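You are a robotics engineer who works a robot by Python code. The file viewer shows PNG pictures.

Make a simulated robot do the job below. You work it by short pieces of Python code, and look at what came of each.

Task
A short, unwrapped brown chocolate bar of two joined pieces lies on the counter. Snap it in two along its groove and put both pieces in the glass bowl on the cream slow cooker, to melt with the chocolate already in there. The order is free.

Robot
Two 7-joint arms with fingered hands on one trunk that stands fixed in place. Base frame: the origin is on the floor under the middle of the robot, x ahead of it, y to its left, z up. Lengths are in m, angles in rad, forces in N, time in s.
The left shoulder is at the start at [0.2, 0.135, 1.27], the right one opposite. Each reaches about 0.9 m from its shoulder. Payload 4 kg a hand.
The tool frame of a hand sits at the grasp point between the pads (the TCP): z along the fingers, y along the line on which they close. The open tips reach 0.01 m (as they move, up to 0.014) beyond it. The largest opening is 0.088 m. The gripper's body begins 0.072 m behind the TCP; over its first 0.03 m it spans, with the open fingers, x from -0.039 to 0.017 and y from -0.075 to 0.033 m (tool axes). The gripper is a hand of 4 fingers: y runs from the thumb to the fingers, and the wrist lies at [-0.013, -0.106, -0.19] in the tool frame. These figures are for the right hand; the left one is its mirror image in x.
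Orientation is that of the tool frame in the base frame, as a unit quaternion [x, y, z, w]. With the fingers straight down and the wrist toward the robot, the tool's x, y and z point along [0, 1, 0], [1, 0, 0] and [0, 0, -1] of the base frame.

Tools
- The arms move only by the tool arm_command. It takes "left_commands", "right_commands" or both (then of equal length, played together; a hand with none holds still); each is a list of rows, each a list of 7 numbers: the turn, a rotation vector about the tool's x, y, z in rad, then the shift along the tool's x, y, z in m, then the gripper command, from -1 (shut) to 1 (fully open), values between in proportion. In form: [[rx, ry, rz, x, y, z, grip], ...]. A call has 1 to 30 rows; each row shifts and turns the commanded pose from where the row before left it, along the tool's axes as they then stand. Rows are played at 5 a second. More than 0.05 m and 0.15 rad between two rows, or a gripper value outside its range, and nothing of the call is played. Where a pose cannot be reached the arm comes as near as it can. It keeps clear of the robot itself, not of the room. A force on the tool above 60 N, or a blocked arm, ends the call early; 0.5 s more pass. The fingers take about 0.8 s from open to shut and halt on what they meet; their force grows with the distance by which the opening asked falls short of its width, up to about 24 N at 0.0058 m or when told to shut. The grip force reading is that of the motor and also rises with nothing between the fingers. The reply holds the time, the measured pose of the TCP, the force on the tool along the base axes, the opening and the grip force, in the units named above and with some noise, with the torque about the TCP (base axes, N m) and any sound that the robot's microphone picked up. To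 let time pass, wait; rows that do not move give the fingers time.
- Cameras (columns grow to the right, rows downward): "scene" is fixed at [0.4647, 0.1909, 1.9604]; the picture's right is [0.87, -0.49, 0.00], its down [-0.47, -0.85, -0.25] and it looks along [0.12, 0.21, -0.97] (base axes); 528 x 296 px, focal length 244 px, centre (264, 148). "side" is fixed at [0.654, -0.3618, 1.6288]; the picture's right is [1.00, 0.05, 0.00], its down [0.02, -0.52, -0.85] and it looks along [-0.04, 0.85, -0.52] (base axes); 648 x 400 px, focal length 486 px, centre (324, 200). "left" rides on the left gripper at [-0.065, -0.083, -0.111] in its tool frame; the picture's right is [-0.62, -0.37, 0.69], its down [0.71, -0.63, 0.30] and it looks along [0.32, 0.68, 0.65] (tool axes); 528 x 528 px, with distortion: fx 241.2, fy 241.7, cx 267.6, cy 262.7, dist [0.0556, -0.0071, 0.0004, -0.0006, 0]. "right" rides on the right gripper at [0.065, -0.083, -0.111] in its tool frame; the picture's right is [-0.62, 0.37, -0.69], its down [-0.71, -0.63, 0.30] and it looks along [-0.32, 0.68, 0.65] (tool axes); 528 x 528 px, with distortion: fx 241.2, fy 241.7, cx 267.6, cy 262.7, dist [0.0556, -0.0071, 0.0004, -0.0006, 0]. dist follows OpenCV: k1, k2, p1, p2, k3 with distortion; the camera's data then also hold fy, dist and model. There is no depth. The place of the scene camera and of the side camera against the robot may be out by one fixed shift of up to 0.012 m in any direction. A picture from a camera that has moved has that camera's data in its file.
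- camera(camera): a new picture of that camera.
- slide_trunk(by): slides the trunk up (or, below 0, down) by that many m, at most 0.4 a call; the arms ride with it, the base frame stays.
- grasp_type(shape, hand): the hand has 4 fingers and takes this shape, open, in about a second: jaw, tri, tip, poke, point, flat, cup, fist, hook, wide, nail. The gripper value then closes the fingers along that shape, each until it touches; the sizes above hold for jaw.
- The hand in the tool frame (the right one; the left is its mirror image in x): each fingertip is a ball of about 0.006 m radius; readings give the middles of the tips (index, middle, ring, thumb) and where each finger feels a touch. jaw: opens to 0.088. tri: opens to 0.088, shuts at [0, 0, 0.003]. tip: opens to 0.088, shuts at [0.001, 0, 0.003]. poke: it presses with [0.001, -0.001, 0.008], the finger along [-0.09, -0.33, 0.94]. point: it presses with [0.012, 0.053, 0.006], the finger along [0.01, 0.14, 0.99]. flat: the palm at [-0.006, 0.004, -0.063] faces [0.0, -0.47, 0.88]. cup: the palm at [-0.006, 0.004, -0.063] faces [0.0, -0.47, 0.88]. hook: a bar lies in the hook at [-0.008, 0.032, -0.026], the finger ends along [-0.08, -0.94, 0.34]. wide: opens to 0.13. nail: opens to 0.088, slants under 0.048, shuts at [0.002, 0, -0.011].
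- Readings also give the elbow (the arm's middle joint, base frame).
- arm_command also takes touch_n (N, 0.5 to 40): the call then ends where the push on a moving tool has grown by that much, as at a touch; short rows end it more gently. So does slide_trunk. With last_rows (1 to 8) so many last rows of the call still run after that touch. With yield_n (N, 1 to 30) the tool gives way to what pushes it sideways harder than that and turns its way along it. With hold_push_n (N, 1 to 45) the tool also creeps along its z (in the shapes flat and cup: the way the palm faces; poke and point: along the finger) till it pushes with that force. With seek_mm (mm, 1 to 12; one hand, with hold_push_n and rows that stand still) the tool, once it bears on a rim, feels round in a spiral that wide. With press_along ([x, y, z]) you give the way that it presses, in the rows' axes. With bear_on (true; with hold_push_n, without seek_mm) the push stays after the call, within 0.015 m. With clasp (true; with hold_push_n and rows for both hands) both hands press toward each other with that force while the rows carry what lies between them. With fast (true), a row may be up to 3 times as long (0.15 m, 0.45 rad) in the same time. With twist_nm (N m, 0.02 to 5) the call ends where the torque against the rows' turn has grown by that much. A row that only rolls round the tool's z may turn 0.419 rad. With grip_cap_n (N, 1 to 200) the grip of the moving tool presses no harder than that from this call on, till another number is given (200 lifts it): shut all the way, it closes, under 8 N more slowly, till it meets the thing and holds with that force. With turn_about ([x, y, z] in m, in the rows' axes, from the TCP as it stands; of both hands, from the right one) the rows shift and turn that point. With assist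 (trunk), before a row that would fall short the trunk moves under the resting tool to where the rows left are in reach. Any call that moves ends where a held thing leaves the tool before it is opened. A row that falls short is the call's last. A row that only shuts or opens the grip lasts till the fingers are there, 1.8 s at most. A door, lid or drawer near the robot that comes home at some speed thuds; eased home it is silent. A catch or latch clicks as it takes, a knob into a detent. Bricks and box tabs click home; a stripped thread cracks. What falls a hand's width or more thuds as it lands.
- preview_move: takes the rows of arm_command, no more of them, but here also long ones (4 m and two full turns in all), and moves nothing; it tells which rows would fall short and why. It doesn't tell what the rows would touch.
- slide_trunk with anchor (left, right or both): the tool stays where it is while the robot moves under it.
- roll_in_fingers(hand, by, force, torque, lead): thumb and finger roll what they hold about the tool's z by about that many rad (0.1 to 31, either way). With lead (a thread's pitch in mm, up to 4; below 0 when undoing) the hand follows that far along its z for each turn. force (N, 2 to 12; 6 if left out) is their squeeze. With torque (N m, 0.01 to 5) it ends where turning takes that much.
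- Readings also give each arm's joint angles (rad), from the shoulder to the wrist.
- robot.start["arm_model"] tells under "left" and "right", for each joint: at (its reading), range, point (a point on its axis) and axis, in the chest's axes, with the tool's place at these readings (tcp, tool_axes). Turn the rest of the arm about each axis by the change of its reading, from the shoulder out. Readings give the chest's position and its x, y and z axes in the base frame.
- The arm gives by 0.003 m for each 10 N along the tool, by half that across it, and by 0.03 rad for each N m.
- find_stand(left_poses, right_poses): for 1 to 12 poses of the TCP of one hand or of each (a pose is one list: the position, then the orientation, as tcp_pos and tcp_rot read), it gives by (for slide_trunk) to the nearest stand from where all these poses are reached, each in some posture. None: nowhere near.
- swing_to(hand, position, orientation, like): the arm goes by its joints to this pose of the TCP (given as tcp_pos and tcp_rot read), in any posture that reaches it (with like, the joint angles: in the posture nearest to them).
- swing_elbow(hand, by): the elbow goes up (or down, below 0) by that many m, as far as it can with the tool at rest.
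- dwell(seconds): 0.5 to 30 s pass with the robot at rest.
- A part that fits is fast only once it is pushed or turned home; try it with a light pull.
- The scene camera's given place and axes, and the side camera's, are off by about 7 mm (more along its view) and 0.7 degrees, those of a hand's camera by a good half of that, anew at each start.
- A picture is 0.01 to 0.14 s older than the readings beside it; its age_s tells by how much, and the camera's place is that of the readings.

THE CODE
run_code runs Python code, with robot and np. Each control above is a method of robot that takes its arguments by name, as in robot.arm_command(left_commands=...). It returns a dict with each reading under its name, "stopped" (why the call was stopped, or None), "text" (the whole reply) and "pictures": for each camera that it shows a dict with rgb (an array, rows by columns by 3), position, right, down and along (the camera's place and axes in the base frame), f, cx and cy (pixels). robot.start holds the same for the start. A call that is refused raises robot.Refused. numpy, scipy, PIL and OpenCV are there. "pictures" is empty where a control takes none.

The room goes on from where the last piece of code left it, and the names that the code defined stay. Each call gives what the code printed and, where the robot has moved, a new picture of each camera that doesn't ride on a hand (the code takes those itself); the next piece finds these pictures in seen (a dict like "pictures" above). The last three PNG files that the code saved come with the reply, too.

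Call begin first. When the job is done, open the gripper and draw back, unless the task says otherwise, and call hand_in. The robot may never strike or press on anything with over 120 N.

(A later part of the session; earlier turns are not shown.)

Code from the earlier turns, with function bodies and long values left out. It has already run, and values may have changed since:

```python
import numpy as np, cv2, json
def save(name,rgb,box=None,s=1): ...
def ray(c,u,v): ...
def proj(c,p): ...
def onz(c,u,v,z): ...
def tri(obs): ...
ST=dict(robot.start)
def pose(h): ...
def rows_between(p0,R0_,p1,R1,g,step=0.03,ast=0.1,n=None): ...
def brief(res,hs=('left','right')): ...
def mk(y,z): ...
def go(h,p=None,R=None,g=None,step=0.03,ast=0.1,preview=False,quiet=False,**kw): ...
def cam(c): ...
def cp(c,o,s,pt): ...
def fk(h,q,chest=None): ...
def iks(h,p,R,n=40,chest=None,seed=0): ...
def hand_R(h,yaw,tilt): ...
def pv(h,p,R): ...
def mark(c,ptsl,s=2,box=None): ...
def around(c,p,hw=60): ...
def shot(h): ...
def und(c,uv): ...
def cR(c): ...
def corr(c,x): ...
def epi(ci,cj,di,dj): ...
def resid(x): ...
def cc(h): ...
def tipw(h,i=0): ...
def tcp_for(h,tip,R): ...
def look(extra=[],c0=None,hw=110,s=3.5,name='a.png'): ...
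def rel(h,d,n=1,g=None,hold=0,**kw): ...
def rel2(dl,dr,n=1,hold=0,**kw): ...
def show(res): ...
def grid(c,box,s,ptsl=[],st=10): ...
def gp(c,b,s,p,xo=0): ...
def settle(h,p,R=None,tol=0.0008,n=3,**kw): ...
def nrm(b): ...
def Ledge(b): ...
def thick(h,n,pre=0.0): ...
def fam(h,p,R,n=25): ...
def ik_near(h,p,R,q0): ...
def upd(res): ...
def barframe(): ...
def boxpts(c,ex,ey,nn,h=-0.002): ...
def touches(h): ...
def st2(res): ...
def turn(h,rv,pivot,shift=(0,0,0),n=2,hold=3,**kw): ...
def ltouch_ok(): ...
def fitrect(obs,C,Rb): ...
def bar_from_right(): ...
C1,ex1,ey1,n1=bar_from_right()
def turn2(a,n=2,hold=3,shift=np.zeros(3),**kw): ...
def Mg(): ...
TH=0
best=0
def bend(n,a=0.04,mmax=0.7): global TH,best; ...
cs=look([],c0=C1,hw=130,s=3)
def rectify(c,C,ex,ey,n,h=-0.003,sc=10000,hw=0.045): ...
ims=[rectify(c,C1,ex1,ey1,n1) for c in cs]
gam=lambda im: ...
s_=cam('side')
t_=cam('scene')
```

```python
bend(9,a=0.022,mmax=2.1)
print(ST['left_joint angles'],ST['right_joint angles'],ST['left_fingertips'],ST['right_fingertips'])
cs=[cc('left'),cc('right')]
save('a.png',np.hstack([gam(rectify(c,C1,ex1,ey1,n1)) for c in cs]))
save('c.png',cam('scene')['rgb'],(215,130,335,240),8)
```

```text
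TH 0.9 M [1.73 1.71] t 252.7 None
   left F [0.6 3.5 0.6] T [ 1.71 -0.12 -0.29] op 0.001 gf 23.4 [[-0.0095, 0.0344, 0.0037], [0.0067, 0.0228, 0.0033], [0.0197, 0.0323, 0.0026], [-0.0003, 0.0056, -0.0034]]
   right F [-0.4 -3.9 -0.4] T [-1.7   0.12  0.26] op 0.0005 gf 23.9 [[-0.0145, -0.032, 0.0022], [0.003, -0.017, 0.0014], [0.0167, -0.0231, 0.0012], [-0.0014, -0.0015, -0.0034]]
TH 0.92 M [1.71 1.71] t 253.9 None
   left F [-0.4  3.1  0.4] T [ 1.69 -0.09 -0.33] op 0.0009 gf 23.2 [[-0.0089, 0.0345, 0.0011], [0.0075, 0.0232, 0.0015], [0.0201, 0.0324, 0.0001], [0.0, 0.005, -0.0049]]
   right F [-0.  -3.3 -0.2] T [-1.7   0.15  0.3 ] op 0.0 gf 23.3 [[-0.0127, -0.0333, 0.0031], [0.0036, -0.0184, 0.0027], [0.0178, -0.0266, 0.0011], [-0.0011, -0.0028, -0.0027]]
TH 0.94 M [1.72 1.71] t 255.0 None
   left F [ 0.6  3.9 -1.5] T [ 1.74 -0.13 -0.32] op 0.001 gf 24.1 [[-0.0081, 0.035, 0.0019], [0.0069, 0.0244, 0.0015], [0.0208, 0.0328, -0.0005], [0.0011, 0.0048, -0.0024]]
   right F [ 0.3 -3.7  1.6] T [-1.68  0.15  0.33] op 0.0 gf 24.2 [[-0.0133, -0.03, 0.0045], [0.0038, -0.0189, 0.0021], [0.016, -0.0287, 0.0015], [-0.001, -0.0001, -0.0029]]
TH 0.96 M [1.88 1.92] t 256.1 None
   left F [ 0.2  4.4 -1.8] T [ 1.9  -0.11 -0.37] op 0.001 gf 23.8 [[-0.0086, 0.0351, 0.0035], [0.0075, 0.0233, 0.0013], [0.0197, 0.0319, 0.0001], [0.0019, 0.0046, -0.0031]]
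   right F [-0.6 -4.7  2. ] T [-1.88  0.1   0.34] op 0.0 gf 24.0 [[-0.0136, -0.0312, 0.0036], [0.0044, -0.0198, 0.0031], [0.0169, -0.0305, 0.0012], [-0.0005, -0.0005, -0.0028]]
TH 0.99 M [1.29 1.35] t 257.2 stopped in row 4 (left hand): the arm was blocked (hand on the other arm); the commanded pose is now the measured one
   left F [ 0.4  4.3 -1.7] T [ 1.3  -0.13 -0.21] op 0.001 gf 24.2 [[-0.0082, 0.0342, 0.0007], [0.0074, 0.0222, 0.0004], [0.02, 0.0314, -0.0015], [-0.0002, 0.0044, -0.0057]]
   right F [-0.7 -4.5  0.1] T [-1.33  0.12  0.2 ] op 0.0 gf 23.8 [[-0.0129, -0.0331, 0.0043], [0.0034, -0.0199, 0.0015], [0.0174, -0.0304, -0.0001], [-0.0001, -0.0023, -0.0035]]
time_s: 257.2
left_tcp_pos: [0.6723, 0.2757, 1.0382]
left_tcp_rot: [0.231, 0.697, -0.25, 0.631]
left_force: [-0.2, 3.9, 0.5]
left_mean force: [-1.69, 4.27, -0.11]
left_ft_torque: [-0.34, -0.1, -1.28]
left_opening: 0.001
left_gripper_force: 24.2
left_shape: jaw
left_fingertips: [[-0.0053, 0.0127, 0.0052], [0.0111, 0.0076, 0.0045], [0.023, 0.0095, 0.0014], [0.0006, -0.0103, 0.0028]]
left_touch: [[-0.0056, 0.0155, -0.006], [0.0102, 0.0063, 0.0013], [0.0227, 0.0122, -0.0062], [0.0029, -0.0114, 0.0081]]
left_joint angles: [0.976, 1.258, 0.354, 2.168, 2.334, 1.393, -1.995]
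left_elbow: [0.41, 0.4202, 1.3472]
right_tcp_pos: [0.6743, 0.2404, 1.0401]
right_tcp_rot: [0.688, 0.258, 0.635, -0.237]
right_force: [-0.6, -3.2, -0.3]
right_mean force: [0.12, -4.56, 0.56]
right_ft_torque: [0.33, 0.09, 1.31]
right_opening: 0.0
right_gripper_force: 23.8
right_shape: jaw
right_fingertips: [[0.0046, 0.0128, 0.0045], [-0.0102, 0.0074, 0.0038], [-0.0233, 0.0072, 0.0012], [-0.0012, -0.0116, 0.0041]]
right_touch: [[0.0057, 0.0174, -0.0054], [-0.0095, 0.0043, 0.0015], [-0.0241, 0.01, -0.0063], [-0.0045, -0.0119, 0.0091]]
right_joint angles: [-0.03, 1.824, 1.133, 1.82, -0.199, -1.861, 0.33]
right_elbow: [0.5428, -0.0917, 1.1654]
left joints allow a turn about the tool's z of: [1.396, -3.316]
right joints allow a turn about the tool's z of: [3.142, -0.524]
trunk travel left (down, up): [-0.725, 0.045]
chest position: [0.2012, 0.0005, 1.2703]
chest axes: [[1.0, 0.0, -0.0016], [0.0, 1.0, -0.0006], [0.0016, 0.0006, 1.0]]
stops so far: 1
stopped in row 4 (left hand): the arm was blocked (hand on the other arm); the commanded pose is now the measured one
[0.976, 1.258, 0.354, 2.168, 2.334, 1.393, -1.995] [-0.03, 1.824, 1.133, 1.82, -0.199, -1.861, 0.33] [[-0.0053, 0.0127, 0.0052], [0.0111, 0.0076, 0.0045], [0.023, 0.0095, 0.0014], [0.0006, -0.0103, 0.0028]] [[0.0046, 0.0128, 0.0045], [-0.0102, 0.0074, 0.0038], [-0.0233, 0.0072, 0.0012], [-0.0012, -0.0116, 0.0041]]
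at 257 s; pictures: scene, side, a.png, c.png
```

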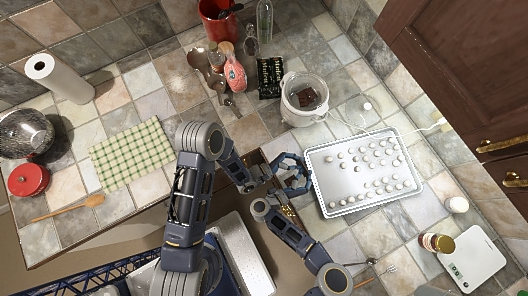

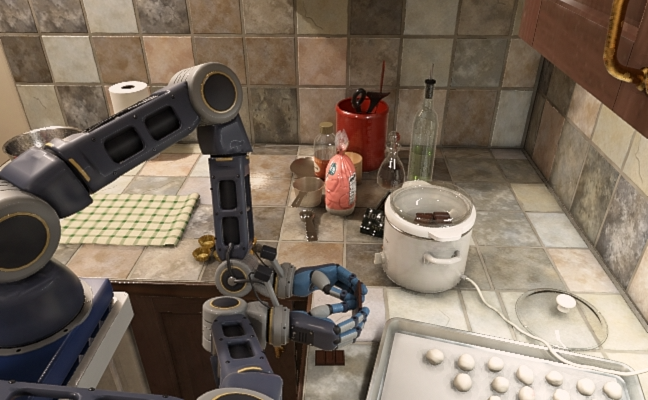

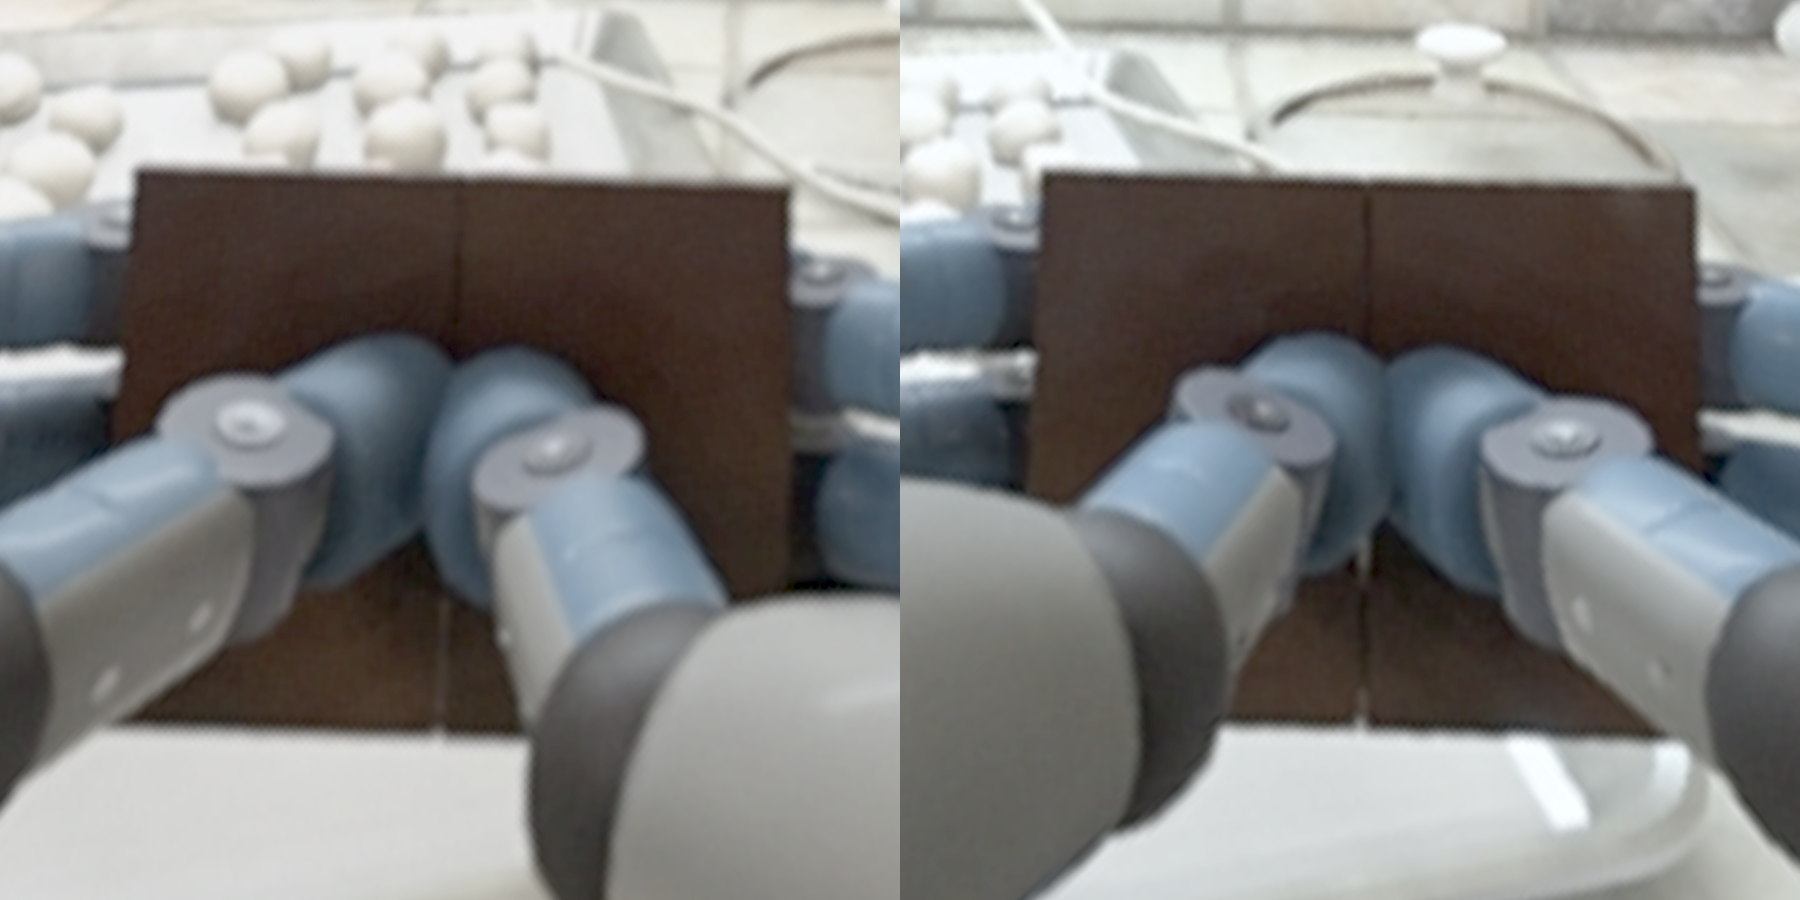

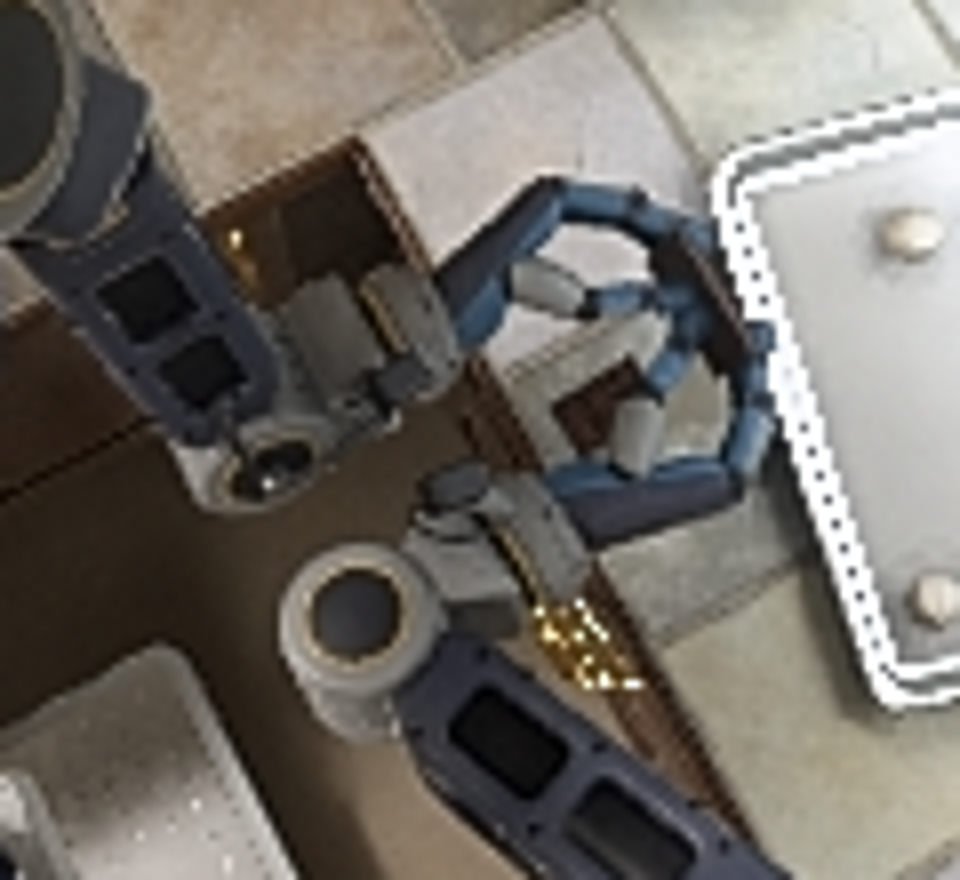

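```python
def actual():
    return [float(np.arctan2(pose(h)[1].apply([0,0,1])@n1,s*pose(h)[1].apply([0,0,1])@ey1)) for h,s in(('left',-1),('right',1))]
print(actual())
for i in range(8):
    F=(np.array(ST['right_mean force'])-np.array(ST['left_mean force']))/2
    res=turn2(-0.06,shift=np.clip(F*0.0001,-0.001,0.001));print('act',np.round(actual(),2),'M',Mg().round(2),end=' ');st2(res)
    if res['stopped']: print(res['stopped'])
cs=[cc('left'),cc('right')]
save('a.png',np.hstack([gam(rectify(c,C1,ex1,ey1,n1)) for c in cs]))
```

```text
[0.8765595530914736, 0.857452594906009]
act [0.83 0.81] M [0.87 0.89] t 258.3 None
   left F [-0.   2.2 -0.4] T [ 0.87 -0.05 -0.17] op 0.0015 gf 24.4 [[-0.0075, 0.0346, 0.0009], [0.0063, 0.0219, 0.0003], [0.0206, 0.0249, -0.0015], [0.0004, 0.006, -0.0053]]
   right F [-0.7 -2.5  0.3] T [-0.88  0.13  0.2 ] op 0.0 gf 23.9 [[-0.0148, -0.0337, 0.0026], [0.0036, -0.0205, 0.001], [0.0182, -0.0286, -0.001], [-0.0023, -0.0047, -0.0046]]
act [0.78 0.77] M [0.63 0.6 ] t 259.4 None
   left F [-0.1  2.5 -0.2] T [ 0.62 -0.12 -0.13] op 0.0015 gf 24.2 [[-0.0073, 0.035, 0.0019], [0.0068, 0.0222, -0.0004], [0.0202, 0.025, -0.0028], [-0.0009, 0.0075, -0.0063]]
   right F [ 0.2 -2.2  0.1] T [-0.59  0.1   0.16] op 0.0 gf 24.2 [[-0.0153, -0.0314, 0.0022], [0.0041, -0.0192, -0.0001], [0.0165, -0.0219, -0.0027], [-0.0028, -0.0041, -0.0061]]
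act [0.73 0.71] M [0.49 0.56] t 260.7 None
   left F [-0.6  1.3  0.4] T [ 0.48 -0.03 -0.25] op 0.001 gf 24.5 [[-0.0076, 0.0364, 0.0015], [0.0059, 0.0213, -0.0003], [0.0195, 0.0245, -0.0027], [-0.0024, 0.0105, -0.0052]]
   right F [ 0.  -1.5 -0.7] T [-0.57  0.05  0.21] op 0.0 gf 23.9 [[-0.0152, -0.0325, 0.0019], [0.0017, -0.019, -0.0002], [0.0163, -0.0212, -0.0035], [-0.0054, -0.0068, -0.0058]]
act [0.66 0.64] M [0.42 0.37] t 261.8 None
   left F [-0.   0.3  0.8] T [ 0.4  -0.05 -0.18] op 0.0003 gf 24.5 [[-0.0091, 0.035, 0.0017], [0.0079, 0.0213, -0.0013], [0.0193, 0.0245, -0.0029], [-0.0029, 0.0116, -0.0053]]
   right F [-0.2 -0.9 -1. ] T [-0.39  0.08  0.16] op 0.0007 gf 24.0 [[-0.0135, -0.0327, 0.0008], [0.0022, -0.019, -0.0013], [0.0159, -0.02, -0.003], [-0.0049, -0.0082, -0.0055]]
act [0.61 0.59] M [0.32 0.32] t 262.9 None
   left F [-0.9 -0.  -0.1] T [ 0.32 -0.03 -0.19] op 0.0004 gf 23.9 [[-0.0102, 0.0349, 0.0016], [0.0046, 0.0209, 0.0004], [0.0175, 0.0259, -0.0008], [-0.0049, 0.013, -0.0044]]
   right F [ 0.3  0.2 -0.2] T [-0.32  0.02  0.12] op 0.0006 gf 24.4 [[-0.014, -0.0317, 0.0023], [0.0015, -0.0175, 0.0005], [0.0153, -0.0193, -0.0023], [-0.0058, -0.0087, -0.006]]
act [0.55 0.53] M [0.28 0.26] t 264.0 None
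   left F [-0.6  0.   0.1] T [ 0.27 -0.02 -0.13] op 0.0001 gf 24.2 [[-0.0097, 0.0357, 0.0014], [0.0051, 0.0207, 0.0016], [0.0177, 0.0239, -0.0005], [-0.0043, 0.0124, -0.0051]]
   right F [-0.2  0.5 -0.3] T [-0.27 -0.    0.16] op 0.0 gf 24.2 [[-0.014, -0.0319, 0.0021], [0.003, -0.0174, 0.0001], [0.0158, -0.0211, -0.0009], [-0.0053, -0.0098, -0.0069]]
act [0.49 0.48] M [0.25 0.24] t 265.1 None
   left F [-0.2 -1.   0.9] T [ 0.23 -0.01 -0.13] op 0.0002 gf 24.0 [[-0.0089, 0.0332, -0.0004], [0.005, 0.0184, -0.0023], [0.0188, 0.0222, -0.0024], [-0.0024, 0.0112, -0.0073]]
   right F [ 0.1  0.8 -0.7] T [-0.26 -0.01  0.06] op 0.0 gf 24.0 [[-0.0126, -0.0334, 0.0021], [0.0024, -0.0187, 0.0004], [0.0163, -0.0221, -0.0001], [-0.0041, -0.0113, -0.0048]]
act [0.43 0.42] M [0.12 0.12] t 266.2 None
   left F [-0.8 -2.9  0.3] T [ 0.12  0.01 -0.08] op 0.0002 gf 23.4 [[-0.0085, 0.0177, -0.0005], [0.0054, 0.0183, -0.0008], [0.0192, 0.0215, -0.0028], [-0.0035, 0.0124, -0.0072]]
   right F [-0.   2.9 -0.2] T [-0.13  0.    0.07] op 0.0 gf 24.1 [[-0.0112, -0.0192, 0.0015], [0.0022, -0.0187, 0.0012], [0.0154, -0.0207, 0.0005], [-0.0047, -0.0121, -0.0044]]
at 266 s; pictures: scene, side, a.png
```

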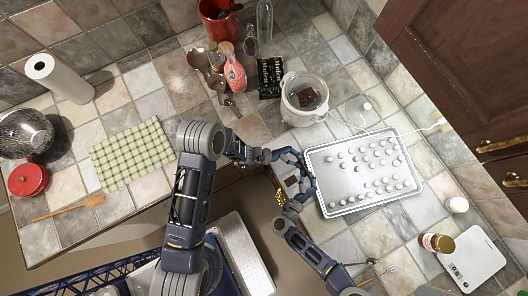

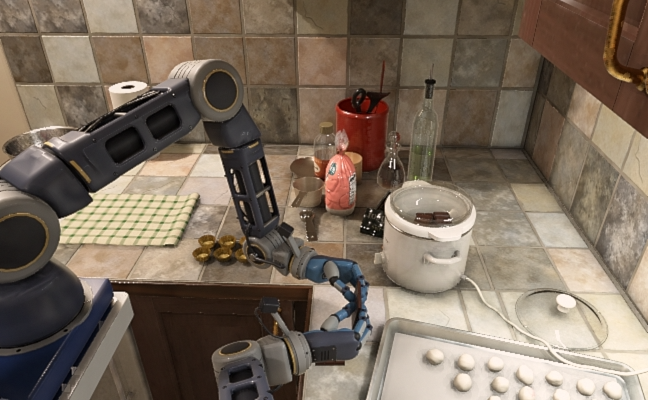

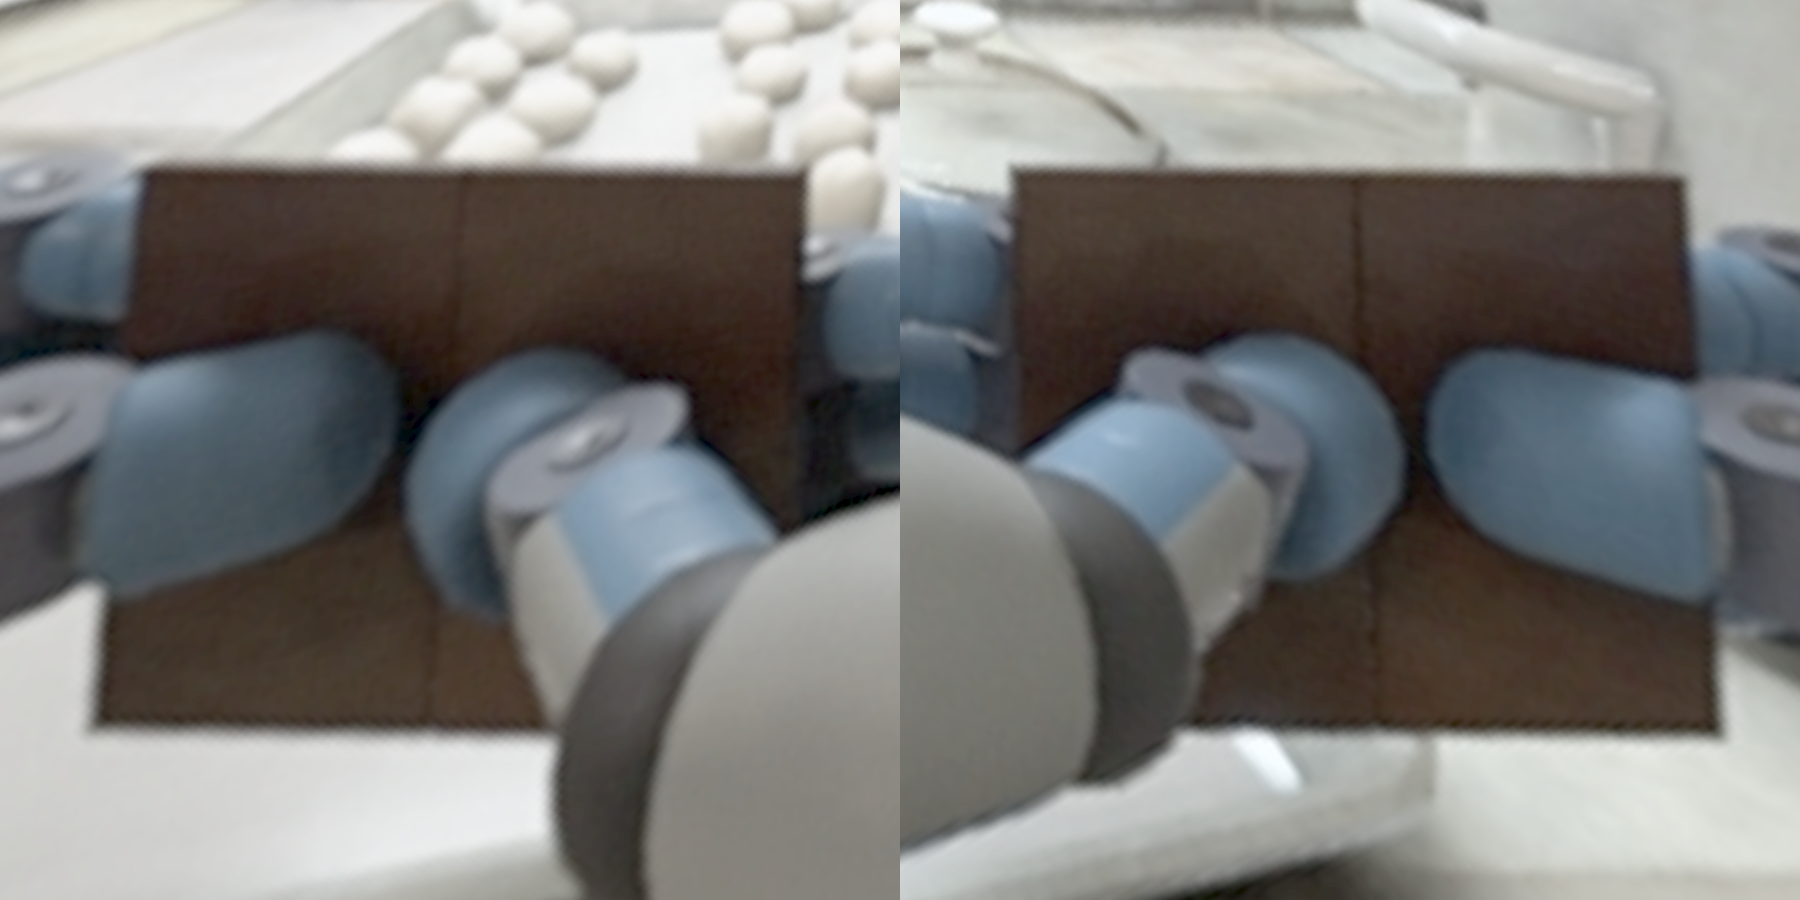

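```python
def null(k=0.00012,lim=0.0015):
    F=(np.array(ST['right_mean force'])-np.array(ST['left_mean force']))/2
    return np.clip(F*k,-lim,lim)
for i in range(4):
    res=turn2(-0.07,shift=null());print('act',np.round(actual(),2),'M',Mg().round(2),end=' ');st2(res)
def mid(): return (pose('left')[0]+pose('right')[0])/2
OFFC=C1-mid();print(OFFC)
d=np.array([-0.008,-0.17,0.0])
pl={h+'_commands':[[0,0,0,*map(float,pose(h)[1].inv().apply(d/17)),-1.0]]*17 for h in('left','right')}
print(robot.preview_move(**pl)['text'])
```

```text
act [0.36 0.35] M [0.06 0.07] t 267.3 None
   left F [-0.5 -2.3  1. ] T [ 0.05  0.01 -0.06] op 0.0003 gf 24.4 [[-0.0102, 0.0175, 0.0002], [0.0048, 0.0179, 0.0009], [0.0185, 0.021, -0.001], [-0.0033, 0.0131, -0.0062]]
   right F [ 0.3  2.3 -1.1] T [-0.1  -0.03  0.05] op 0.0 gf 23.7 [[-0.0124, -0.0172, 0.0009], [0.003, -0.0182, 0.0016], [0.0155, -0.0202, -0.0007], [-0.0044, -0.0126, -0.0049]]
act [0.3  0.28] M [0.01 0.  ] t 268.4 None
   left F [-0.4 -2.4  0. ] T [ 0.02  0.03 -0.05] op 0.0002 gf 24.1 [[-0.0102, 0.0183, 0.002], [0.0053, 0.0186, 0.0009], [0.018, 0.0213, -0.0019], [-0.0036, 0.0144, -0.0056]]
   right F [-0.   2.4 -0.2] T [-0.    0.01  0.05] op 0.0 gf 24.1 [[-0.0117, -0.0156, 0.0027], [0.0013, -0.0153, 0.0006], [0.0151, -0.0175, 0.0007], [-0.0051, -0.0104, -0.0036]]
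act [0.22 0.21] M [-0.   -0.01] t 269.6 None
   left F [-0.6 -2.2  0.5] T [-0.01 -0.02 -0.04] op 0.0001 gf 24.1 [[-0.0092, 0.0176, 0.0019], [0.0059, 0.0185, -0.0001], [0.019, 0.021, -0.0013], [-0.0028, 0.0149, -0.0045]]
   right F [ 0.2  2.7 -0.9] T [-0.   -0.01  0.02] op 0.0 gf 24.2 [[-0.0112, -0.0135, 0.0039], [0.0016, -0.0153, 0.0021], [0.0155, -0.0176, 0.0008], [-0.0048, -0.0111, -0.003]]
act [0.16 0.13] M [-0.04 -0.03] t 270.7 None
   left F [-0.8 -3.2 -0.4] T [-0.03  0.03 -0.06] op 0.0001 gf 23.7 [[-0.0084, 0.0176, 0.0039], [0.0073, 0.0178, 0.001], [0.0194, 0.0208, -0.0008], [-0.0026, 0.0149, -0.0032]]
   right F [-0.1  2.6 -0. ] T [0.03 0.01 0.  ] op 0.0 gf 24.1 [[-0.0121, -0.014, 0.0025], [0.0034, -0.0147, 0.001], [0.0155, -0.017, -0.0005], [-0.005, -0.0128, -0.0039]]
[-0.0002 -0.0011 -0.0045]
every row is in reach
left fingertips at the last pose, as now bent (base frame): [[0.672, 0.105, 1.043], [0.672, 0.105, 1.028], [0.671, 0.109, 1.016], [0.661, 0.102, 1.039]]
right fingertips at the last pose, as now bent (base frame): [[0.673, 0.071, 1.046], [0.673, 0.07, 1.031], [0.67, 0.068, 1.018], [0.661, 0.073, 1.042]]
at 271 s; pictures: scene, side
```

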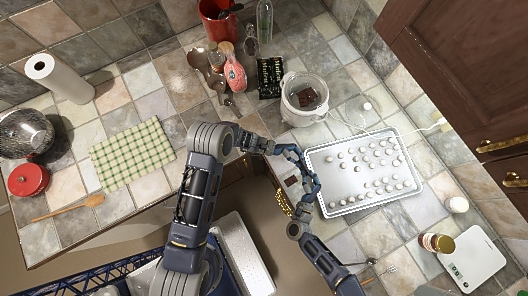

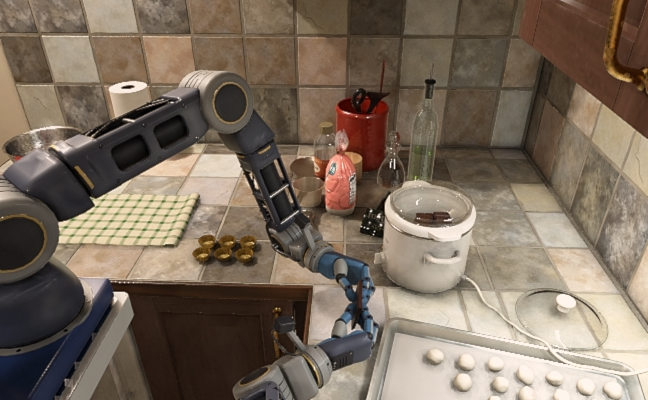

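```python
res=rel2(d,d,17,3);C1=mid()+OFFC;st2(res);print(C1)
def bend2(n,a,mmax):
    best=0
    for i in range(n):
        res=turn2(a,shift=null(0.0001,0.001));m=abs(Mg().mean());print('act',np.round(actual(),2),'M',Mg().round(2),end=' ');st2(res)
        if res['stopped'] or any('sound' in k for k in res) or m<best-0.15: print(res['text']);break
        best=max(best,m)
        if m>mmax: break
bend2(11,-0.06,0.45)
for h in('left','right'): print(h,ST[h+'_joint angles'],fk(h,ST[h+'_joint angles'])[2][[3,5]])
cs=look([],c0=C1,hw=130,s=3);
```

```text
t 274.8 None
   left F [-2.1 -2.5 -1.4] T [ 0.01 -0.04 -0.04] op 0.0001 gf 24.1 [[-0.0077, 0.0159, 0.0027], [0.007, 0.0164, 0.0001], [0.0197, 0.0209, -0.0002], [-0.0034, 0.0151, -0.0042]]
   right F [0.2 2.1 1. ] T [ 0.07 -0.02  0.03] op 0.0 gf 23.9 [[-0.0116, -0.0136, 0.0036], [0.0032, -0.0141, 0.0021], [0.0161, -0.0168, 0.0002], [-0.0056, -0.0121, -0.0034]]
[0.6684 0.0868 1.0341]
act [0.1  0.08] M [-0.01 -0.03] t 276.3 None
   left F [-1.4 -2.3 -0.2] T [-0.01 -0.01 -0.05] op 0.0001 gf 24.7 [[-0.009, 0.0174, 0.0027], [0.0043, 0.0168, 0.0014], [0.0172, 0.0207, -0.0012], [-0.0048, 0.0155, -0.0045]]
   right F [0.1 2.4 0.3] T [ 0.03  0.02 -0.03] op 0.0 gf 23.1 [[-0.0125, -0.0142, 0.004], [0.0023, -0.0151, 0.0022], [0.0162, -0.0165, 0.0016], [-0.0062, -0.0129, -0.0027]]
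act [0.04 0.02] M [-0.07 -0.01] t 277.4 None
   left F [-0.5 -2.  -1. ] T [-0.05 -0.01 -0.01] op 0.0001 gf 23.7 [[-0.0113, 0.015, 0.003], [0.0033, 0.0163, 0.0021], [0.0177, 0.0214, -0.0004], [-0.0047, 0.0158, -0.0038]]
   right F [-0.3  2.   0.7] T [ 0.02  0.02 -0.02] op 0.0 gf 24.4 [[-0.0129, -0.0142, 0.003], [0.0021, -0.0143, 0.0013], [0.015, -0.0171, 0.0008], [-0.007, -0.0121, -0.003]]
act [-0.02 -0.04] M [-0.07 -0.08] t 278.6 None
   left F [-0.1 -1.8 -0.7] T [-0.05 -0.03 -0.07] op 0.0001 gf 24.0 [[-0.0113, 0.0163, 0.0032], [0.0026, 0.0162, 0.0009], [0.0164, 0.0208, -0.0004], [-0.0056, 0.017, -0.0044]]
   right F [0.3 1.8 1.1] T [ 0.1  -0.    0.03] op 0.0 gf 23.6 [[-0.0134, -0.0128, 0.0026], [-0.0003, -0.0122, 0.0016], [0.0144, -0.0173, -0.0003], [-0.0064, -0.0148, -0.0046]]
act [-0.08 -0.1 ] M [-0.1  -0.09] t 279.8 None
   left F [-1.3 -2.4  0.3] T [-0.11 -0.04 -0.05] op 0.0001 gf 24.3 [[-0.0109, 0.0158, 0.0015], [0.004, 0.0157, 0.0011], [0.0178, 0.0209, -0.0008], [-0.0055, 0.0172, -0.0058]]
   right F [ 0.2  2.4 -0.8] T [ 0.08 -0.02  0.02] op 0.0 gf 24.0 [[-0.0126, -0.0131, 0.0026], [0.0002, -0.0125, 0.0018], [0.0149, -0.0157, 0.0004], [-0.0069, -0.0152, -0.0038]]
act [-0.14 -0.15] M [-0.19 -0.18] t 280.9 None
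   left F [-1.8 -2.4 -0.1] T [-0.19 -0.03 -0.02] op 0.0001 gf 24.3 [[-0.0097, 0.016, 0.0027], [0.0035, 0.0164, 0.0011], [0.0182, 0.0214, -0.0001], [-0.0038, 0.018, -0.005]]
   right F [-0.2  2.8 -0. ] T [0.18 0.05 0.03] op 0.0 gf 23.9 [[-0.0136, -0.0105, 0.0045], [0.0026, -0.0113, 0.0038], [0.016, -0.0155, 0.0018], [-0.0058, -0.0137, -0.0014]]
act [-0.2  -0.21] M [-0.22 -0.26] t 282.0 None
   left F [-1.9 -2.3 -0.1] T [-0.21 -0.01 -0.07] op 0.0001 gf 24.3 [[-0.0105, 0.0148, 0.0019], [0.0037, 0.0151, 0.0009], [0.0179, 0.021, 0.0002], [-0.0042, 0.0173, -0.0042]]
   right F [-0.1  2.3  0.3] T [ 0.27 -0.02 -0.01] op 0.0 gf 24.0 [[-0.0126, -0.0098, 0.0044], [-0.0004, -0.0109, 0.0024], [0.0162, -0.0159, 0.0031], [-0.0052, -0.0148, -0.0025]]
act [-0.25 -0.27] M [-0.35 -0.37] t 283.7 None
   left F [-2.4 -0.6 -0.6] T [-0.34 -0.06 -0.04] op 0.0003 gf 24.0 [[-0.0115, 0.0132, 0.0031], [0.0036, 0.0126, 0.0008], [0.0164, 0.0195, 0.0008], [-0.0041, 0.0207, -0.0036]]
   right F [-0.3  0.7  0.3] T [ 0.37  0.02 -0.09] op 0.0 gf 24.2 [[-0.0159, -0.0071, 0.0039], [-0.0005, -0.0093, 0.003], [0.0172, -0.0143, 0.0028], [-0.0055, -0.0147, -0.0017]]
act [-0.3  -0.32] M [-0.48 -0.5 ] t 284.8 None
   left F [-2.4  0.9 -1. ] T [-0.47 -0.03 -0.08] op 0.0011 gf 23.9 [[-0.0124, 0.0112, 0.0016], [0.0044, 0.0108, 0.0019], [0.0188, 0.0183, 0.0013], [-0.0036, 0.0206, -0.0034]]
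   right F [ 0.4 -0.7  0.6] T [ 0.51  0.05 -0.04] op 0.0 gf 24.0 [[-0.0187, -0.0051, 0.0024], [-0.0028, -0.0074, 0.0036], [0.0148, -0.0143, 0.0022], [-0.0073, -0.0151, -0.0033]]
left [0.621, 1.3, 0.274, 1.649, 1.293, 1.307, -1.22] [[0.4976 0.3342 1.3338]
 [0.6251 0.3183 1.0389]]
right [0.546, 1.456, 0.648, 1.754, -1.707, -0.948, 1.634] [[ 0.522  -0.3038  1.2836]
 [ 0.6294 -0.1421  1.027 ]]
at 285 s; pictures: scene, side, a.png
```

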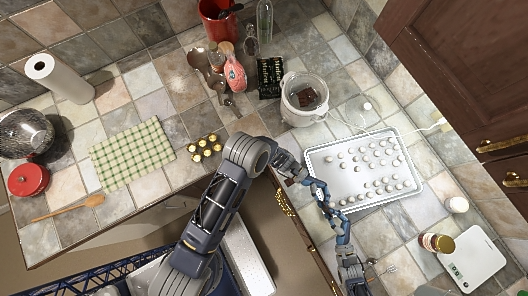

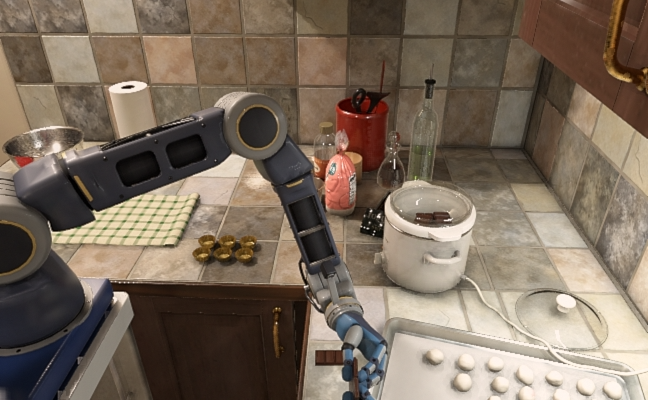

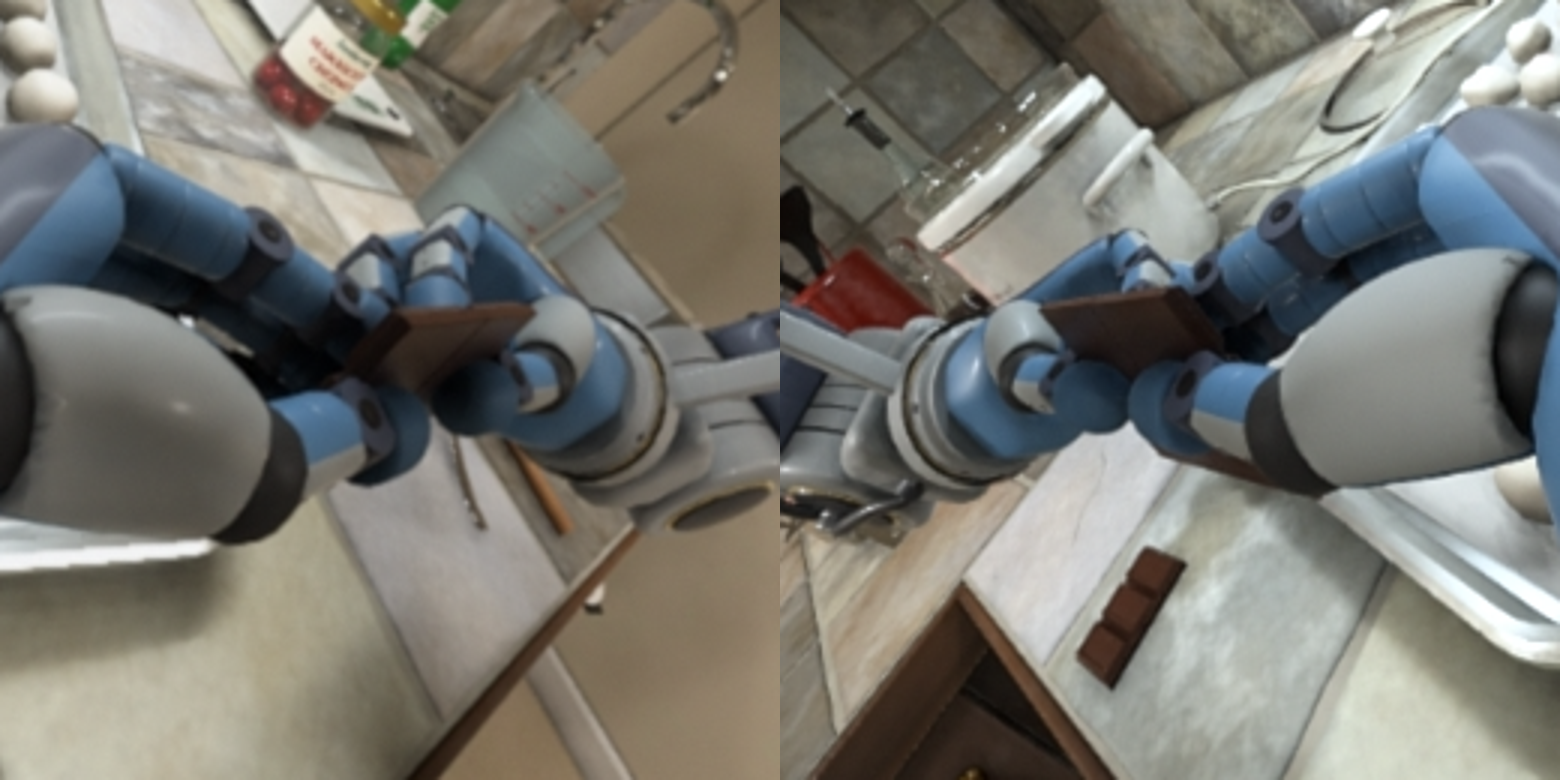

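```python
def tipsB(h): 
    return np.array([[ (tipw(h,i)-C1)@v for v in(ex1,ey1,n1)] for i in range(4)])
def gap():
    a,b=tipsB('left'),tipsB('right');return float(np.min(np.linalg.norm(a[:,None]-b[None],axis=2)))
def bend2(n,a,mmax,gmin=0.0135):
    best=0
    for i in range(n):
        res=turn2(a,shift=null(0.0001,0.001));m=abs(Mg().mean());print('act',np.round(actual(),2),'M',Mg().round(2),'gap',round(gap(),4),end=' ');st2(res)
        if res['stopped'] or any('sound' in k for k in res) or m<best-0.15: print(res['text']);break
        best=max(best,m)
        if m>mmax or gap()<gmin: break
print(tipsB('left'),tipsB('right'),gap())
bend2(9,-0.03,1.3)
print(tipsB('left'),tipsB('right'),gap())
cs=look([],c0=C1,hw=130,s=3);
```

```text
[[-0.0106  0.0144  0.0038]
 [ 0.0049  0.0138  0.006 ]
 [ 0.0177  0.0186  0.0054]
 [-0.0043  0.0186 -0.0084]] [[-0.0162 -0.0106  0.0058]
 [-0.0012 -0.01    0.007 ]
 [ 0.0146 -0.0129  0.0052]
 [-0.0079 -0.0151 -0.0062]] 0.024555533639663178
act [-0.34 -0.35] M [-0.6  -0.62] gap 0.0246 t 285.9 None
   left F [-3.1 -0.5 -1.3] T [-0.58 -0.07 -0.07] op 0.0012 gf 23.9 [[-0.0121, 0.01, 0.0022], [0.0034, 0.0104, 0.0014], [0.018, 0.0167, 0.0027], [-0.0035, 0.0245, -0.0035]]
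   right F [0.1 0.  0.9] T [ 0.63  0.06 -0.09] op 0.0003 gf 23.8 [[-0.0178, -0.0055, 0.0029], [-0.0016, -0.007, 0.0025], [0.0157, -0.0141, 0.0028], [-0.0074, -0.0169, -0.0023]]
act [-0.36 -0.38] M [-0.67 -0.71] gap 0.0252 t 287.0 None
   left F [-0.5  1.7 -0.6] T [-0.66 -0.1   0.02] op 0.0013 gf 23.9 [[-0.0125, 0.011, 0.0033], [0.0034, 0.0101, 0.0025], [0.0192, 0.0162, 0.0017], [-0.0046, 0.0266, -0.0036]]
   right F [-0.2 -1.3  0.2] T [ 0.71  0.02 -0.05] op 0.0013 gf 23.8 [[-0.0177, -0.0055, 0.0032], [-0.0036, -0.0071, 0.0035], [0.0145, -0.0148, 0.0035], [-0.008, -0.0324, -0.0023]]
act [-0.39 -0.41] M [-0.74 -0.76] gap 0.0248 t 288.1 None
   left F [-2.   1.4 -0.1] T [-0.73 -0.09 -0.02] op 0.0013 gf 23.8 [[-0.0137, 0.01, 0.0046], [0.0028, 0.0098, 0.004], [0.0186, 0.0169, 0.0044], [-0.005, 0.0286, -0.0022]]
   right F [ 0.2 -1.6 -0.9] T [ 0.74  0.07 -0.07] op 0.0014 gf 24.2 [[-0.0166, -0.0049, 0.004], [-0.0009, -0.006, 0.0043], [0.017, -0.0148, 0.0043], [-0.0071, -0.033, -0.0015]]
act [-0.42 -0.44] M [-0.72 -0.7 ] gap 0.0236 t 290.0 None
   left F [-0.5  1.5 -0.5] T [-0.71 -0.03 -0.04] op 0.0018 gf 23.5 [[-0.0126, 0.01, 0.0052], [0.0016, 0.0106, 0.0038], [0.0191, 0.0168, 0.003], [-0.0062, 0.0294, -0.0019]]
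   right F [-1.1 -1.4  0.3] T [0.71 0.   0.08] op 0.001 gf 23.6 [[-0.0161, -0.0042, 0.0044], [0.0002, -0.0057, 0.0026], [0.0149, -0.0141, 0.0016], [-0.0071, -0.0244, -0.0028]]
act [-0.44 -0.47] M [-0.86 -0.89] gap 0.023 t 291.1 None
   left F [ 0.   2.3 -0.1] T [-0.86 -0.02  0.02] op 0.0019 gf 23.7 [[-0.0121, 0.0095, 0.0043], [0.002, 0.0094, 0.0035], [0.019, 0.017, 0.0035], [-0.0062, 0.0311, -0.0019]]
   right F [-1.  -2.4 -0.3] T [0.88 0.03 0.05] op 0.0014 gf 24.2 [[-0.015, -0.0051, 0.0037], [-0.0011, -0.0044, 0.0023], [0.0171, -0.0144, 0.0027], [-0.0071, -0.0286, -0.0026]]
act [-0.47 -0.49] M [-1.03 -1.06] gap 0.0231 t 292.3 None
   left F [-0.1  1.1  1.2] T [-1.05 -0.1  -0.07] op 0.0028 gf 23.7 [[-0.0126, 0.0086, 0.0026], [0.003, 0.0083, 0.0024], [0.0205, 0.0156, 0.0017], [-0.0047, 0.0342, -0.0025]]
   right F [-0.2 -1.8 -1.1] T [1.04 0.05 0.05] op 0.0017 gf 23.6 [[-0.0148, -0.0056, 0.0041], [0.0003, -0.005, 0.0029], [0.0174, -0.014, 0.0029], [-0.0066, -0.0321, -0.0024]]
act [-0.5  -0.52] M [-1.16 -1.15] gap 0.0237 t 293.3 None
   left F [-0.   2.2  1.5] T [-1.19 -0.04 -0.01] op 0.003 gf 24.0 [[-0.013, 0.0082, 0.0027], [0.0037, 0.0093, 0.0026], [0.0207, 0.0161, 0.0025], [-0.005, 0.0349, -0.0029]]
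   right F [-1.5 -2.2 -1.6] T [1.12 0.09 0.04] op 0.0013 gf 23.6 [[-0.0143, -0.0055, 0.0032], [0.0016, -0.0049, 0.0021], [0.0165, -0.0135, 0.002], [-0.0055, -0.0332, -0.0022]]
act [-0.53 -0.54] M [-1.21 -1.18] gap 0.0234 t 294.4 None
   left F [0.2 2.4 0.9] T [-1.23 -0.04 -0.01] op 0.003 gf 23.7 [[-0.0131, 0.0093, 0.0025], [0.0046, 0.0096, 0.0032], [0.021, 0.016, 0.0026], [-0.0058, 0.0359, -0.0035]]
   right F [-1.4 -2.  -0.8] T [1.16 0.05 0.07] op 0.0019 gf 23.7 [[-0.0145, -0.005, 0.0034], [0.0013, -0.0052, 0.0026], [0.0173, -0.0125, 0.0018], [-0.0059, -0.0315, -0.003]]
act [-0.56 -0.57] M [-1.22 -1.2 ] gap 0.022 t 295.5 None
   left F [ 0.   1.9 -0.3] T [-1.21 -0.05  0.02] op 0.0032 gf 24.0 [[-0.0134, 0.0077, 0.0029], [0.0039, 0.0081, 0.0022], [0.0206, 0.0148, 0.0009], [-0.0059, 0.0344, -0.0031]]
   right F [-1.3 -2.  -0.1] T [1.2  0.01 0.07] op 0.0024 gf 23.6 [[-0.0145, -0.0055, 0.0021], [0.0034, -0.0059, 0.0018], [0.0178, -0.0124, 0.0009], [-0.0056, -0.0329, -0.0037]]
[[-0.0102  0.0132  0.005 ]
 [ 0.0045  0.0118  0.0068]
 [ 0.0175  0.0181  0.0058]
 [-0.0051  0.022  -0.0088]] [[-0.012  -0.0114  0.0048]
 [ 0.0049 -0.0102  0.0054]
 [ 0.0163 -0.0146  0.0048]
 [-0.0057 -0.0201 -0.0103]] 0.022024464383221472
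at 296 s; pictures: scene, side, a.png
```

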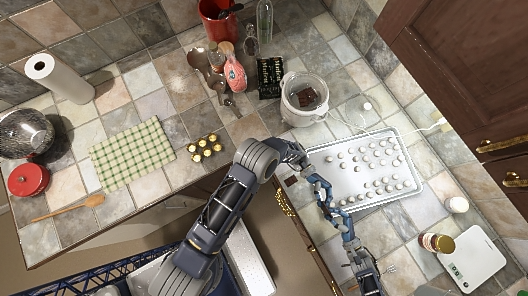

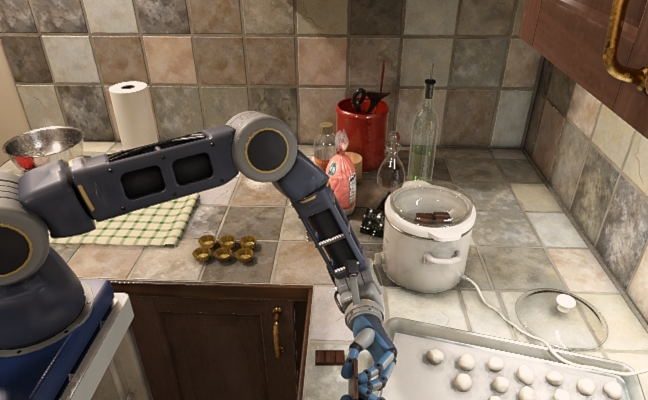

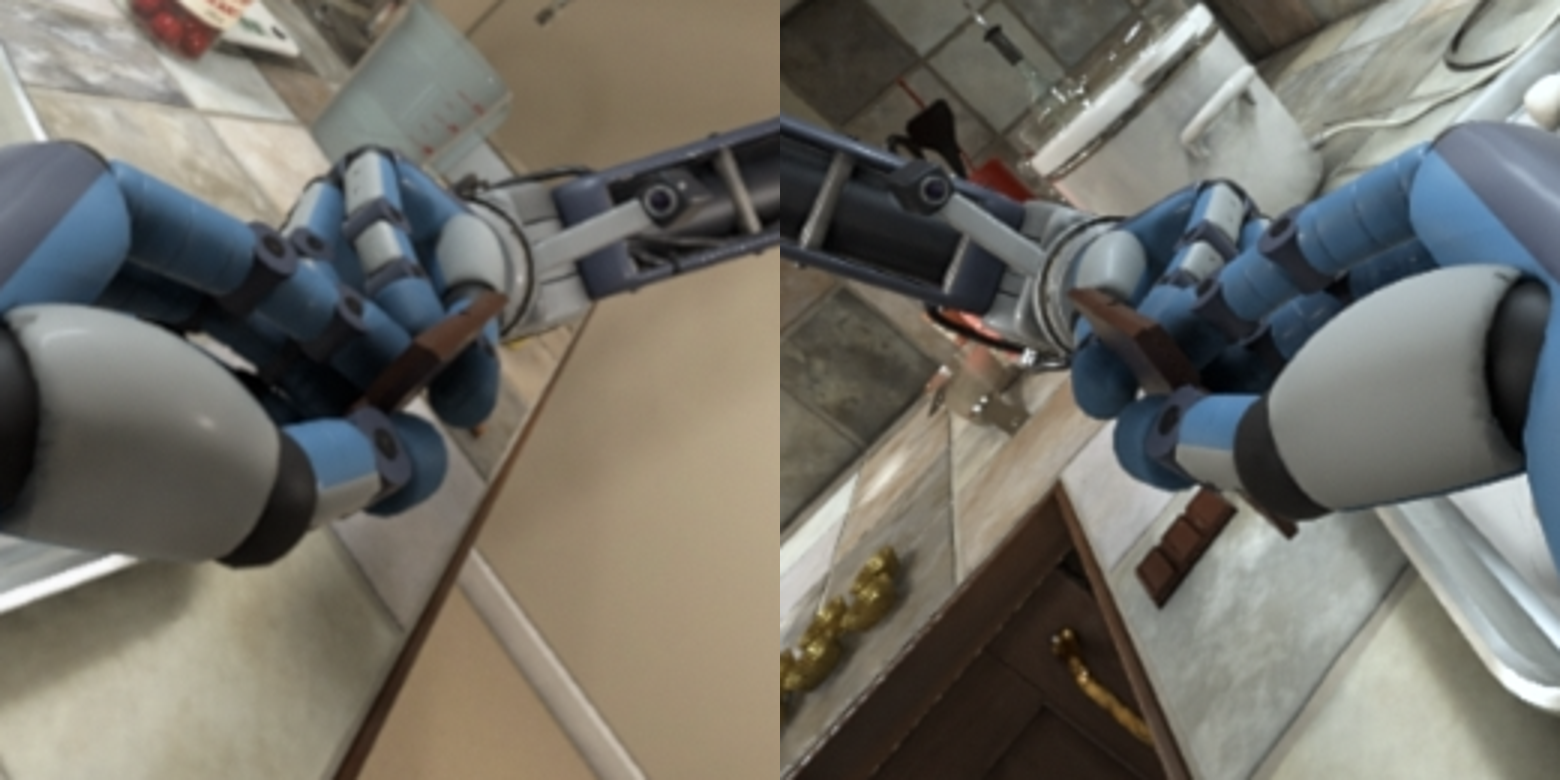

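```python
bend2(12,-0.03,2.0,gmin=0.017)
print(tipsB('left'),tipsB('right'),gap())
for h in('left','right'): print(h,ST[h+'_joint angles'],fk(h,ST[h+'_joint angles'])[2][[3,5]])
cs=look([],c0=C1,hw=100,s=4);
```

```text
act [-0.59 -0.6 ] M [-1.21 -1.21] gap 0.0242 t 296.7 None
   left F [ 0.2  1.2 -1. ] T [-1.18  0.02  0.08] op 0.0032 gf 24.0 [[-0.0133, 0.0088, 0.0035], [0.004, 0.0099, 0.0026], [0.02, 0.0154, 0.0011], [-0.0054, 0.035, -0.0037]]
   right F [-2.8 -0.8  1.2] T [ 1.23  0.05 -0.01] op 0.0026 gf 23.6 [[-0.0148, -0.0066, 0.0025], [0.0076, -0.0075, 0.0018], [0.0182, -0.0132, 0.0027], [-0.0043, -0.0338, -0.003]]
act [-0.61 -0.64] M [-1.24 -1.24] gap 0.0204 t 297.8 None
   left F [ 0.2  1.4 -2.1] T [-1.2  -0.11  0.1 ] op 0.0033 gf 23.7 [[-0.0132, 0.0062, 0.0015], [0.0056, 0.0067, 0.0013], [0.0198, 0.0133, 0.0013], [-0.0061, 0.0329, -0.005]]
   right F [-0.8 -0.9  2.3] T [ 1.27  0.1  -0.12] op 0.0026 gf 23.8 [[-0.0157, -0.0049, 0.0033], [0.0072, -0.0065, 0.0026], [0.0178, -0.011, 0.0029], [-0.0067, -0.0332, -0.0011]]
act [-0.65 -0.67] M [-1.12 -1.1 ] gap 0.0203 t 299.1 None
   left F [-0.3  2.3 -2.2] T [-1.08 -0.1   0.14] op 0.0032 gf 23.8 [[-0.012, 0.0065, 0.0022], [0.0038, 0.0051, 0.0022], [0.0199, 0.0127, 0.0011], [-0.0059, 0.0323, -0.0065]]
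   right F [-0.4 -2.2  1.8] T [ 1.12  0.02 -0.18] op 0.0024 gf 24.1 [[-0.0173, -0.0058, 0.0028], [0.0011, -0.0055, 0.0029], [0.018, -0.0132, 0.0024], [-0.0055, -0.0345, -0.0008]]
act [-0.68 -0.69] M [-1.15 -1.17] gap 0.0177 t 300.1 None
   left F [-0.2  3.6 -2.1] T [-1.1  -0.11  0.07] op 0.0031 gf 24.0 [[-0.0136, 0.0062, 0.0009], [0.0059, 0.0057, 0.0014], [0.0216, 0.0131, -0.0004], [-0.0041, 0.0322, -0.0062]]
   right F [ 0.1 -3.6  2.2] T [ 1.2   0.1  -0.12] op 0.0026 gf 24.2 [[-0.0172, -0.0055, 0.0022], [-0.0032, -0.0038, 0.0034], [0.0178, -0.0119, 0.0034], [-0.0052, -0.0337, -0.0015]]
act [-0.71 -0.73] M [-1.12 -1.15] gap 0.017 t 301.2 None
   left F [-0.   2.9 -1. ] T [-1.09 -0.01 -0.03] op 0.003 gf 23.9 [[-0.0129, 0.0071, 0.0022], [0.0054, 0.0055, 0.0021], [0.0212, 0.012, 0.0018], [-0.0039, 0.0311, -0.0064]]
   right F [-0.7 -3.2  1. ] T [1.15 0.04 0.03] op 0.0021 gf 23.5 [[-0.0173, -0.0047, 0.004], [0.0048, -0.0043, 0.0037], [0.0178, -0.0099, 0.0036], [-0.0065, -0.0339, 0.0015]]
[[-0.0099  0.0116  0.0048]
 [ 0.0053  0.0091  0.0074]
 [ 0.0188  0.0156  0.0069]
 [-0.005   0.0261 -0.0126]] [[-0.0149 -0.0099  0.0073]
 [ 0.0039 -0.0077  0.0087]
 [ 0.0154 -0.0123  0.0091]
 [-0.006  -0.0214 -0.0067]] 0.016963667735422277
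left [0.492, 1.415, 0.239, 1.258, 0.997, 1.6, -0.944] [[0.5235 0.2979 1.2881]
 [0.7116 0.32   1.028 ]]
right [0.354, 1.48, 0.529, 1.361, -2.094, -1.288, 2.086] [[ 0.5464 -0.243   1.2684]
 [ 0.7184 -0.1424  1.0158]]
at 301 s; pictures: scene, side, a.png
```

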